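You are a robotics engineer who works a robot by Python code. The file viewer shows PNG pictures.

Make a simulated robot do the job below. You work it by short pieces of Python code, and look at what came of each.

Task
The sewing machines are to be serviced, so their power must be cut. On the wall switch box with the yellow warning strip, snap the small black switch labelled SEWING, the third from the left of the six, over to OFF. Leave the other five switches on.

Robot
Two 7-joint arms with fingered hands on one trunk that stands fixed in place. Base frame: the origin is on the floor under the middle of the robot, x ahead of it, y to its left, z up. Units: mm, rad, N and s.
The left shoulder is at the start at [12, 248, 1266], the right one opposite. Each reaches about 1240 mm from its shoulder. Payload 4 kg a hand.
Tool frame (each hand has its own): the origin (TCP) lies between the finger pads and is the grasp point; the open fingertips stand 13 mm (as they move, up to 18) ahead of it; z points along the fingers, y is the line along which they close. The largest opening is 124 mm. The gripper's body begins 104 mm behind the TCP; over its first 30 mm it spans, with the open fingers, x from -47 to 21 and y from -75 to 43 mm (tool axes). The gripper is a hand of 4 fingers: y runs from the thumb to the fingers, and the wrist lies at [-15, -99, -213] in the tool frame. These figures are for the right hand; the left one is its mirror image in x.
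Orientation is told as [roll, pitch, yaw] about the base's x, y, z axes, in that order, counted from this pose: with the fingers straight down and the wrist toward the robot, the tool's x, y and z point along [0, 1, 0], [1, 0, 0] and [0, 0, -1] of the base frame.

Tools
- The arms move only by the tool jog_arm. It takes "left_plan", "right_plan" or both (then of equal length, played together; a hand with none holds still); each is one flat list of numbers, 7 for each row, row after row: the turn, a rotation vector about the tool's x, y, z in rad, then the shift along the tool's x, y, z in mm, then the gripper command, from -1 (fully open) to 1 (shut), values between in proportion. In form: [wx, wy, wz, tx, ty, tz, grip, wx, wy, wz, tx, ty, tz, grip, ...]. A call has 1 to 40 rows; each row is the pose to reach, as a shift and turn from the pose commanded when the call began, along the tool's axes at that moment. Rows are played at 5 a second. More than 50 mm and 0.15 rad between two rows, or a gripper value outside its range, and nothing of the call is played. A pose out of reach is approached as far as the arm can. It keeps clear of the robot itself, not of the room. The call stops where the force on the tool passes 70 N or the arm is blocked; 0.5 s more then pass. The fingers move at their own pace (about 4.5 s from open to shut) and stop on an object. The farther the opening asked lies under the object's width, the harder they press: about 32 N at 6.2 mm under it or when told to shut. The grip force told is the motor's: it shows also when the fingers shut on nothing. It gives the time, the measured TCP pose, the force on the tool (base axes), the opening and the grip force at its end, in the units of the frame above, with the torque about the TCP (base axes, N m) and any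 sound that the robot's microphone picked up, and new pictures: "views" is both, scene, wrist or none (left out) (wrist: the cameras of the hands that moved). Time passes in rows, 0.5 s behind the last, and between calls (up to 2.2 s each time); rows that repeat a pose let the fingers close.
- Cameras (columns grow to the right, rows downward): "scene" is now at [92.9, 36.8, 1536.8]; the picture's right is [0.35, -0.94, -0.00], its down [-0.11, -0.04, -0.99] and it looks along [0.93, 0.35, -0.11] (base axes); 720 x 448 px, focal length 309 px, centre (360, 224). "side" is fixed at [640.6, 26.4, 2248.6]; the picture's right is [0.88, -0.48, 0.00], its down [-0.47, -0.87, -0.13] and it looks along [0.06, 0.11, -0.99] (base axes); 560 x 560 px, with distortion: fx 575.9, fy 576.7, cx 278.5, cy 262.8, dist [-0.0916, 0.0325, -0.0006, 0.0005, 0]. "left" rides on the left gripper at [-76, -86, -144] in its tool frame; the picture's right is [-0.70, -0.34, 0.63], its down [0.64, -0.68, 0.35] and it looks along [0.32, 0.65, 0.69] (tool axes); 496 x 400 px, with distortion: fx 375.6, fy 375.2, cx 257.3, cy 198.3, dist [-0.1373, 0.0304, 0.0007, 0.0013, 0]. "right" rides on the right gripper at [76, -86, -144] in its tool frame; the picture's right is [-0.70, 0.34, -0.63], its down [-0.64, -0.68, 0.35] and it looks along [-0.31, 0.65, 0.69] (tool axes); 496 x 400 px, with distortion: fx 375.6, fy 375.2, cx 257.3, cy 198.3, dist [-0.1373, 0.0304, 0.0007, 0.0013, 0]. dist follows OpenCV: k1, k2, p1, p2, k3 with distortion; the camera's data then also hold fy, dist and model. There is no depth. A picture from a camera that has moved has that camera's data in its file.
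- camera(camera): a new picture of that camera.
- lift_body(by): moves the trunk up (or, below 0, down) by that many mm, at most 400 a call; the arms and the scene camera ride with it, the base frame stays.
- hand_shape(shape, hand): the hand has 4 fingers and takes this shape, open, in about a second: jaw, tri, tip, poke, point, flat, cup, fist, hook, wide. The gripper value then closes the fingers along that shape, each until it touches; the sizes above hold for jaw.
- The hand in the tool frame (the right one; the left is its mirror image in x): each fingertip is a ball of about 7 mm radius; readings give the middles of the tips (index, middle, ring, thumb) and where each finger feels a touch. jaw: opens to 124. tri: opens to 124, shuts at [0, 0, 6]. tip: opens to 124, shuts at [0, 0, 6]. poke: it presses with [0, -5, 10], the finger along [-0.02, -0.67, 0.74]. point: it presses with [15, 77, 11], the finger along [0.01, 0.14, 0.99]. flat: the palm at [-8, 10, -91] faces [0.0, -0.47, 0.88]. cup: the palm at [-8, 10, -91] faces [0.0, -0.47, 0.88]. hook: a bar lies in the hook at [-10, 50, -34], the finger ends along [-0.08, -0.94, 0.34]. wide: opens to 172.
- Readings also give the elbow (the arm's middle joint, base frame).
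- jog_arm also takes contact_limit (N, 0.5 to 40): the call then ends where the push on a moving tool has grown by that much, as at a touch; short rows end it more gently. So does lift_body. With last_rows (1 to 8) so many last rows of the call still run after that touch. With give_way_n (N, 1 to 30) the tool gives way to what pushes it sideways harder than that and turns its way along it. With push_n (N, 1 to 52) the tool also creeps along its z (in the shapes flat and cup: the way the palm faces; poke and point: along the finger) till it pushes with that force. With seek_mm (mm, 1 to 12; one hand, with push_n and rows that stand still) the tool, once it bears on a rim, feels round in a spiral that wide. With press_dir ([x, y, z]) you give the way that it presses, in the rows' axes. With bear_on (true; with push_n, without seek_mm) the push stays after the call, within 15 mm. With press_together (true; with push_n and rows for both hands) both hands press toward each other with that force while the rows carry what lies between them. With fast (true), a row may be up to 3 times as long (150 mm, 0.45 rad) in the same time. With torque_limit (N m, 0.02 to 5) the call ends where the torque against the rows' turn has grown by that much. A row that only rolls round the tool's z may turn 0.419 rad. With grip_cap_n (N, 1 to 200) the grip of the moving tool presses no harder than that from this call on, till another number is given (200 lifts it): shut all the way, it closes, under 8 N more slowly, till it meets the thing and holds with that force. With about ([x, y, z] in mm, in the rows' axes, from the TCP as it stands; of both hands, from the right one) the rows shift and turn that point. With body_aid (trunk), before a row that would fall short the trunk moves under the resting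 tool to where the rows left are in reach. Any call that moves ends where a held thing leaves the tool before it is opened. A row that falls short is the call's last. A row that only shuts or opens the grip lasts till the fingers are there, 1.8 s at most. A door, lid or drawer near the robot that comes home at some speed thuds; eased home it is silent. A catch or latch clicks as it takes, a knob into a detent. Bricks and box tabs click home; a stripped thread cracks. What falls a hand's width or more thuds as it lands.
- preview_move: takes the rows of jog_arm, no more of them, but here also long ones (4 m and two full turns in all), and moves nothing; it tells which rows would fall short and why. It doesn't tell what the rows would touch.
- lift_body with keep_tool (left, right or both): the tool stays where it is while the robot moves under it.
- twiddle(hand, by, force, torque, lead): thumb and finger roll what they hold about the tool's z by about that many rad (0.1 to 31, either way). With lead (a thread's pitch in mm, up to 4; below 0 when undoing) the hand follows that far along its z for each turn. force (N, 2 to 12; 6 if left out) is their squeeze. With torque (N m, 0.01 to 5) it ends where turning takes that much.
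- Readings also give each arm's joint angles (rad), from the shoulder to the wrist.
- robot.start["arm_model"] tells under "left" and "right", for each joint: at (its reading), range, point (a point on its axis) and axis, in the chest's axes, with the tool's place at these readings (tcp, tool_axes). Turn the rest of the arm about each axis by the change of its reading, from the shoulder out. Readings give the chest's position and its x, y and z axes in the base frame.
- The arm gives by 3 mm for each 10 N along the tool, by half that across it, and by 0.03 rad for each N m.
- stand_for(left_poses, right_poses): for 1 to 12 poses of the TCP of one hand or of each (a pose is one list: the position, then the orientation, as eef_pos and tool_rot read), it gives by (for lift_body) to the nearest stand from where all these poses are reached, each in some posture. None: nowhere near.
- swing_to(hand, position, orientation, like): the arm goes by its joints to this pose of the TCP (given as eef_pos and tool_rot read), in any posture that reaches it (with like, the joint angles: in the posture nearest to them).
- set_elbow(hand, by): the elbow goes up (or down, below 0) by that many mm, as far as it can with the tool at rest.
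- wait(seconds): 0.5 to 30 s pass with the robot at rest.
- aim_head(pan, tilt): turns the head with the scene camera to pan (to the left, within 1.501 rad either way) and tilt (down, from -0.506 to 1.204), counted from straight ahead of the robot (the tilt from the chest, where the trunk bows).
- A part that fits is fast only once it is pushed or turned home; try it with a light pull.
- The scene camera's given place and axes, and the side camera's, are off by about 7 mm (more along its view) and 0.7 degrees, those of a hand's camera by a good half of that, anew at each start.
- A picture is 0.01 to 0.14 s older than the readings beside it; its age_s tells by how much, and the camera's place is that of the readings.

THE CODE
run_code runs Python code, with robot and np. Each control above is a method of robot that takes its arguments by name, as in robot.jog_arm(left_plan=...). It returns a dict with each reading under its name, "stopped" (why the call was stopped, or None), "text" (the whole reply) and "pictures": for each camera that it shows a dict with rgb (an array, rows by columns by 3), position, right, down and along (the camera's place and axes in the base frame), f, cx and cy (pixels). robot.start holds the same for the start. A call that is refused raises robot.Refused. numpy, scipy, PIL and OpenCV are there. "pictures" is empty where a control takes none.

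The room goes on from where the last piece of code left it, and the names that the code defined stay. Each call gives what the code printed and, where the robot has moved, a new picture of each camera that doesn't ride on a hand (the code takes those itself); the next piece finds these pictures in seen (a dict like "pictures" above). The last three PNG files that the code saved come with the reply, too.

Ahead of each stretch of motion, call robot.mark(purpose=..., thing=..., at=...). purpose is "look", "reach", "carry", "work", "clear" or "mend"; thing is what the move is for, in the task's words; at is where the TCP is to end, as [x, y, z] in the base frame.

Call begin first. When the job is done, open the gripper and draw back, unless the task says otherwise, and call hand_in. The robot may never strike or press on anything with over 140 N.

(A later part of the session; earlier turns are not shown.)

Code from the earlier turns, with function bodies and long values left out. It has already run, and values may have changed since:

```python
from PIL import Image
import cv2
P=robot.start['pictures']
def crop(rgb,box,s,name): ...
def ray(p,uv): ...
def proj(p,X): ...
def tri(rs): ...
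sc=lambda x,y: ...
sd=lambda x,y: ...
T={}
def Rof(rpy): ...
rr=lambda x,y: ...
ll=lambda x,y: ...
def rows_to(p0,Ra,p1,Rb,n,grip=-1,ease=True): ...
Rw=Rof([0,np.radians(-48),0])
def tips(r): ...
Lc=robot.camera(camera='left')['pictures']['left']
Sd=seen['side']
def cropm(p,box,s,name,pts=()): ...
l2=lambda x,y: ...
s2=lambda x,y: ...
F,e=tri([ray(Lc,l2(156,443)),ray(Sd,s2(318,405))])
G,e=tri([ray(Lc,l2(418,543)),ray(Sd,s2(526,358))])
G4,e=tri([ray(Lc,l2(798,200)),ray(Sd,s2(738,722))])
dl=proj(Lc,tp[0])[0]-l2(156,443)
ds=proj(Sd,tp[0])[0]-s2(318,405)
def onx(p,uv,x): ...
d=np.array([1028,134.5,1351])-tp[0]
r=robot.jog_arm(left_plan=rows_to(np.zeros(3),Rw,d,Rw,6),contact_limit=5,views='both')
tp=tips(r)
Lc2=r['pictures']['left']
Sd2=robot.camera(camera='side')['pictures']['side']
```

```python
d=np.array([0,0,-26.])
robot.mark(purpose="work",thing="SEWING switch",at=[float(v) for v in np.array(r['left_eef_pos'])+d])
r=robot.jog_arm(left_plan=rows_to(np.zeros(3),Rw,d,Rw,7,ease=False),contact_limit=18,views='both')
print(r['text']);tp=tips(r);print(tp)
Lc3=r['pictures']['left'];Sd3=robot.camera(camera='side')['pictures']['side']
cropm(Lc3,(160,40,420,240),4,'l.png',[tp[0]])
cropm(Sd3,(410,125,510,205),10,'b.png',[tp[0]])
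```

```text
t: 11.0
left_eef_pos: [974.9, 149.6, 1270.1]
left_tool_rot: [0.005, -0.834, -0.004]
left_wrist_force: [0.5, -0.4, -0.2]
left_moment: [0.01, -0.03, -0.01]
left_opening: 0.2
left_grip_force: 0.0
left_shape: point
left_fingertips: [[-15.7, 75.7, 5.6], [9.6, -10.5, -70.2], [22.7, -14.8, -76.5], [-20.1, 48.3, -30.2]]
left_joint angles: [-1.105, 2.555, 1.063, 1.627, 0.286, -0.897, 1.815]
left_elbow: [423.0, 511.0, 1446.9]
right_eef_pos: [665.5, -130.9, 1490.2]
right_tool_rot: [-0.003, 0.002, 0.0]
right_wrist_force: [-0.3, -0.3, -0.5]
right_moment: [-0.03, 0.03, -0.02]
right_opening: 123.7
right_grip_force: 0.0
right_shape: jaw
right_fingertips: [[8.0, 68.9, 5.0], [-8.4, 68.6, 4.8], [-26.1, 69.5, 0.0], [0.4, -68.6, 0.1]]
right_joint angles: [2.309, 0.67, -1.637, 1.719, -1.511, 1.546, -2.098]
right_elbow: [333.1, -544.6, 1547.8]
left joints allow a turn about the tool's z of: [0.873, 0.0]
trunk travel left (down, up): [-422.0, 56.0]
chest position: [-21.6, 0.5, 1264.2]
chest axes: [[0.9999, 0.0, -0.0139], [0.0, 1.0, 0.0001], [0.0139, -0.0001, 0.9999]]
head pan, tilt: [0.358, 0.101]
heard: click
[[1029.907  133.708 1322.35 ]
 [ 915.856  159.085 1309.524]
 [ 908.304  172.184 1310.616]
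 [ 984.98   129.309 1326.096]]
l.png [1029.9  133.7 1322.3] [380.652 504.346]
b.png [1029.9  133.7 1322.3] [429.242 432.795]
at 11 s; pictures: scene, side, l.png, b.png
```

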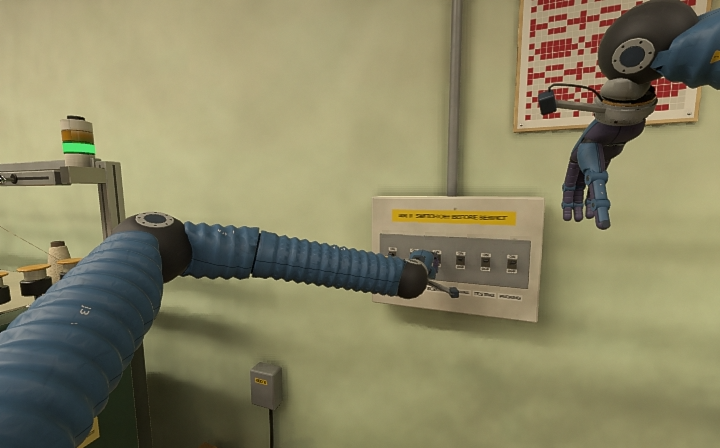

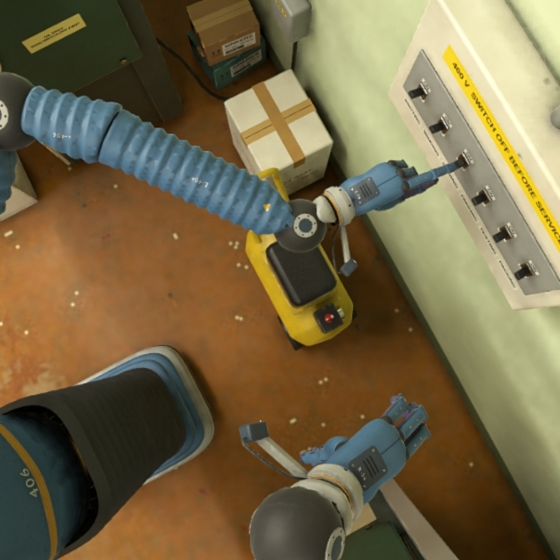

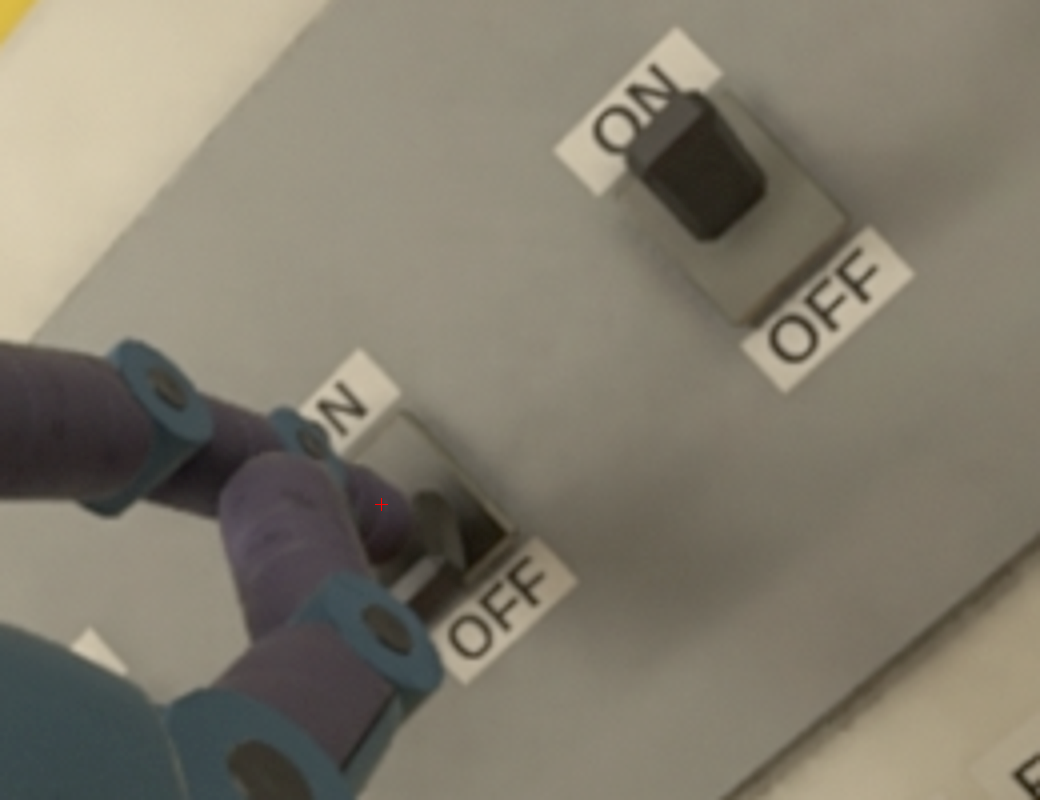

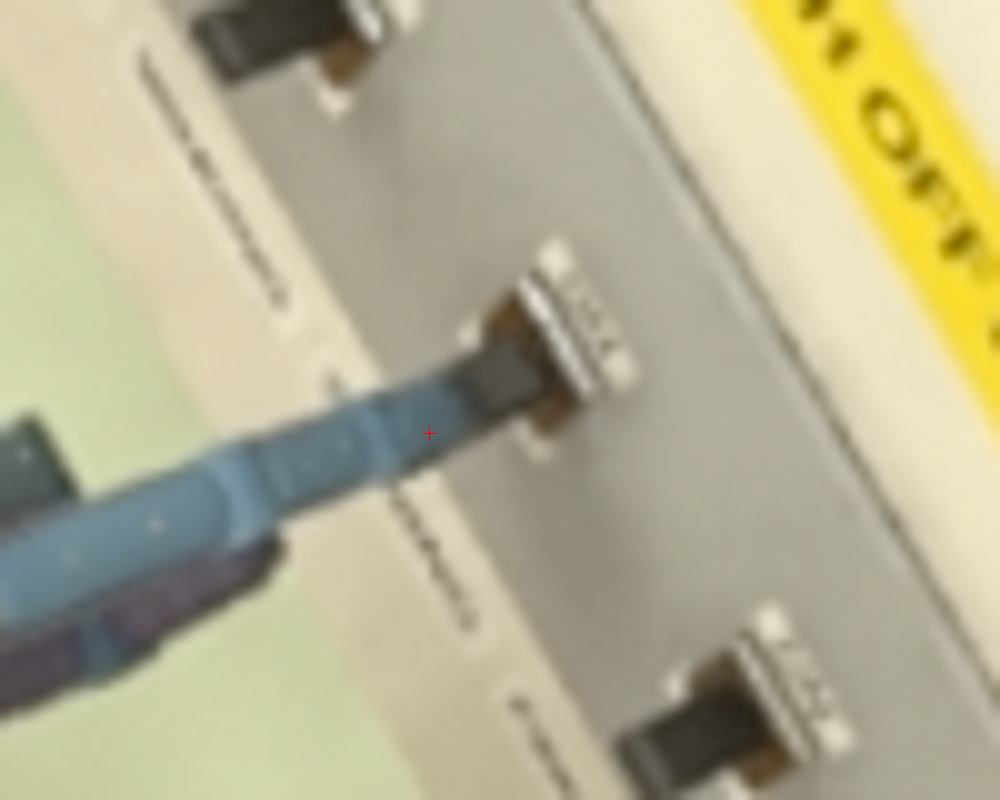

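```python
d=np.array([-200,20,60.])
plan=rows_to(np.zeros(3),Rw,d,Rw,9)
pv=robot.preview_move(left_plan=plan)['text'];print(pv)
if 'every row is in reach' in pv:
    robot.mark(purpose="clear",thing="SEWING switch",at=[float(v) for v in np.array(r['left_eef_pos'])+d])
    r=robot.jog_arm(left_plan=plan,views='both')
    print(r['text'])
    Lc4=r['pictures']['left'];Sd4=robot.camera(camera='side')['pictures']['side']
    cropm(Lc4,(196,100,496,400),4,'l.png')
    crop(Sd4['rgb'],(380,40,560,320),4,'b.png')
```

```text
every row is in reach
left fingertips at the last pose, as now bent (base frame): [[828.0, 154.0, 1384.0], [714.0, 180.0, 1369.0], [708.0, 193.0, 1371.0], [783.0, 149.0, 1386.0]]
t: 13.7
left_eef_pos: [775.7, 169.7, 1331.5]
left_tool_rot: [-0.001, -0.841, 0.001]
left_wrist_force: [0.2, -0.9, 0.5]
left_moment: [0.0, -0.02, -0.02]
left_opening: 116.1
left_grip_force: 0.0
left_shape: point
left_fingertips: [[-14.6, 76.9, 3.6], [9.6, -10.5, -70.2], [22.7, -14.8, -76.5], [-20.1, 48.3, -30.2]]
left_joint angles: [-0.887, 2.332, 1.065, 2.122, 0.387, -1.145, 1.768]
left_elbow: [322.0, 601.2, 1491.7]
right_eef_pos: [663.7, -130.8, 1491.0]
right_tool_rot: [-0.003, 0.002, 0.0]
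right_wrist_force: [-0.4, 0.2, 0.7]
right_moment: [0.01, 0.02, -0.06]
right_opening: 123.7
right_grip_force: 0.0
right_shape: jaw
right_fingertips: [[8.0, 68.9, 5.0], [-8.4, 68.6, 4.8], [-26.1, 69.5, 0.0], [0.4, -68.6, 0.1]]
right_joint angles: [2.307, 0.67, -1.637, 1.716, -1.511, 1.546, -2.098]
right_elbow: [332.1, -541.6, 1551.5]
left joints allow a turn about the tool's z of: [1.396, -1.571]
trunk travel left (down, up): [-422.0, 56.0]
chest position: [-21.8, 0.8, 1265.2]
chest axes: [[0.9999, 0.0001, -0.013], [-0.0001, 1.0, -0.0004], [0.013, 0.0004, 0.9999]]
head pan, tilt: [0.358, 0.101]
at 14 s; pictures: scene, side, l.png, b.png
```

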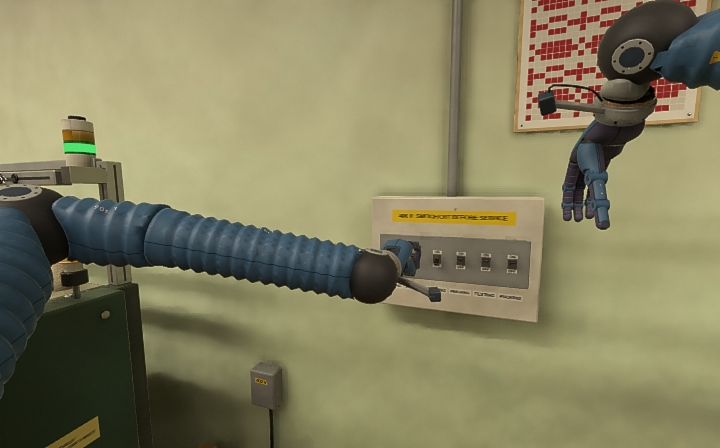

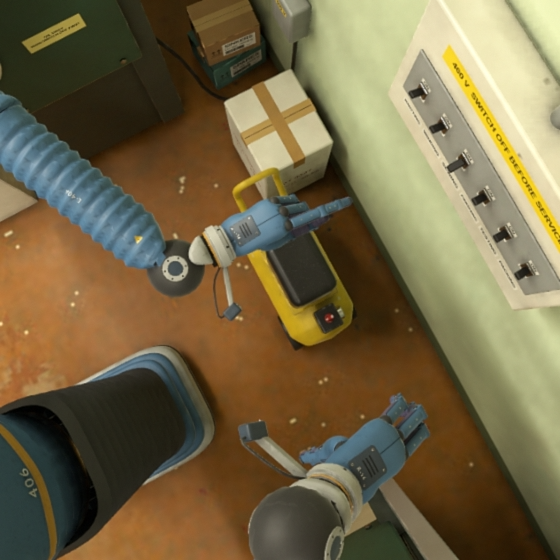

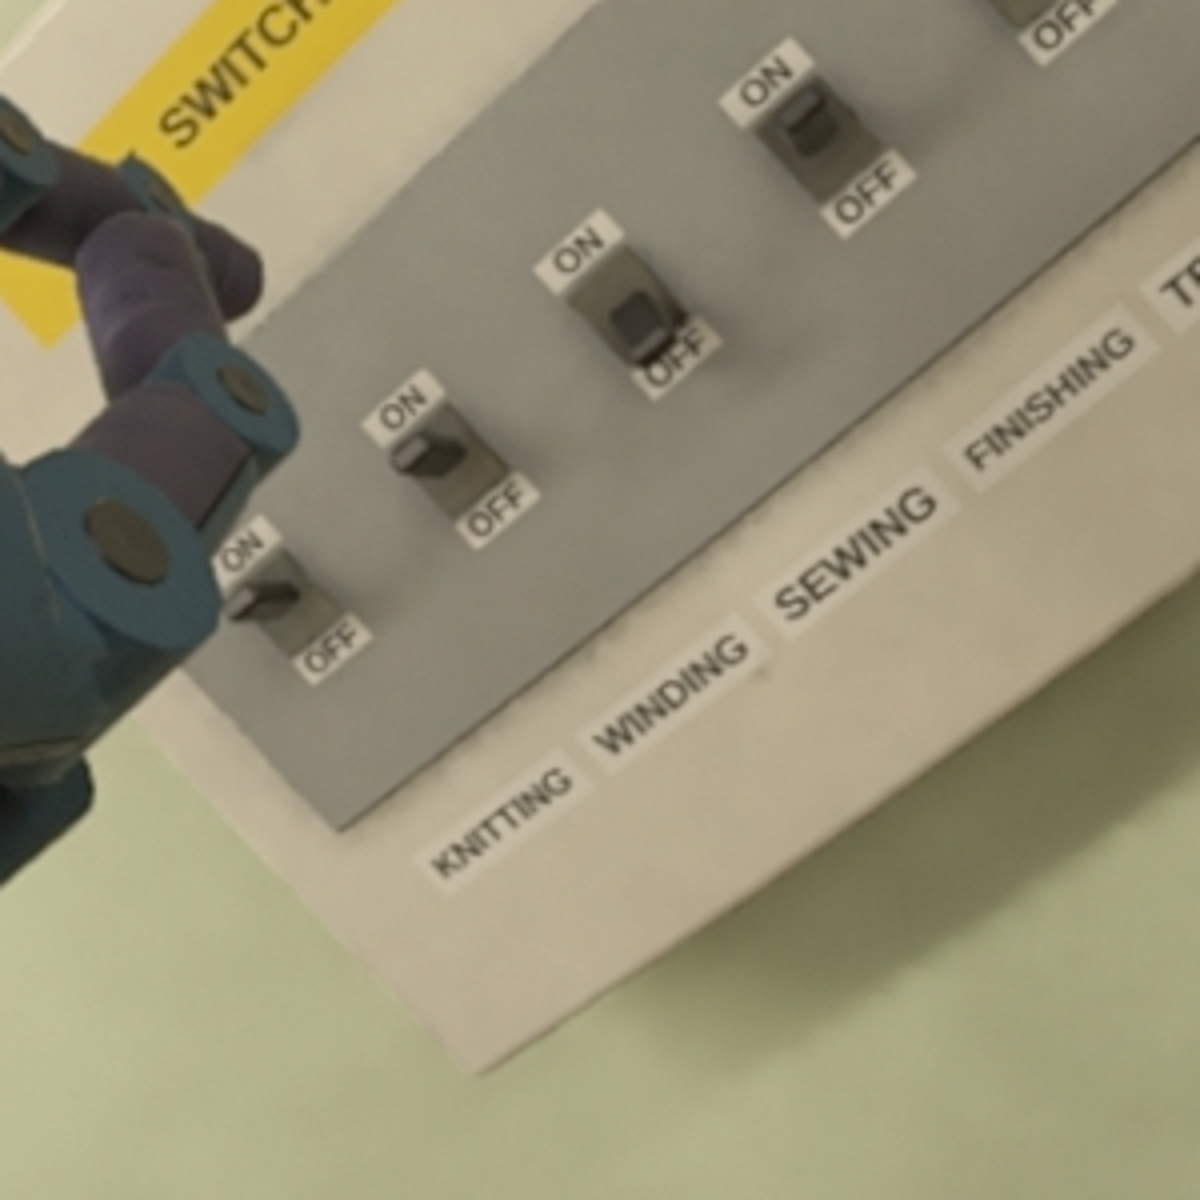

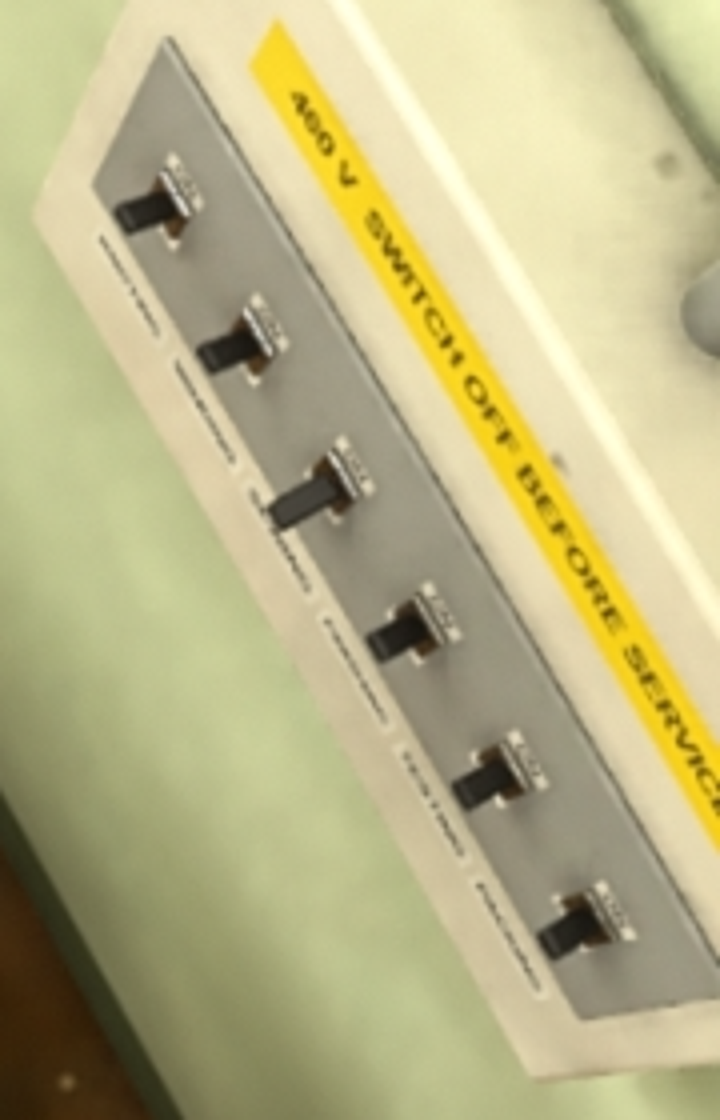

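Request:
hand_in()

```text
Handed in.
```

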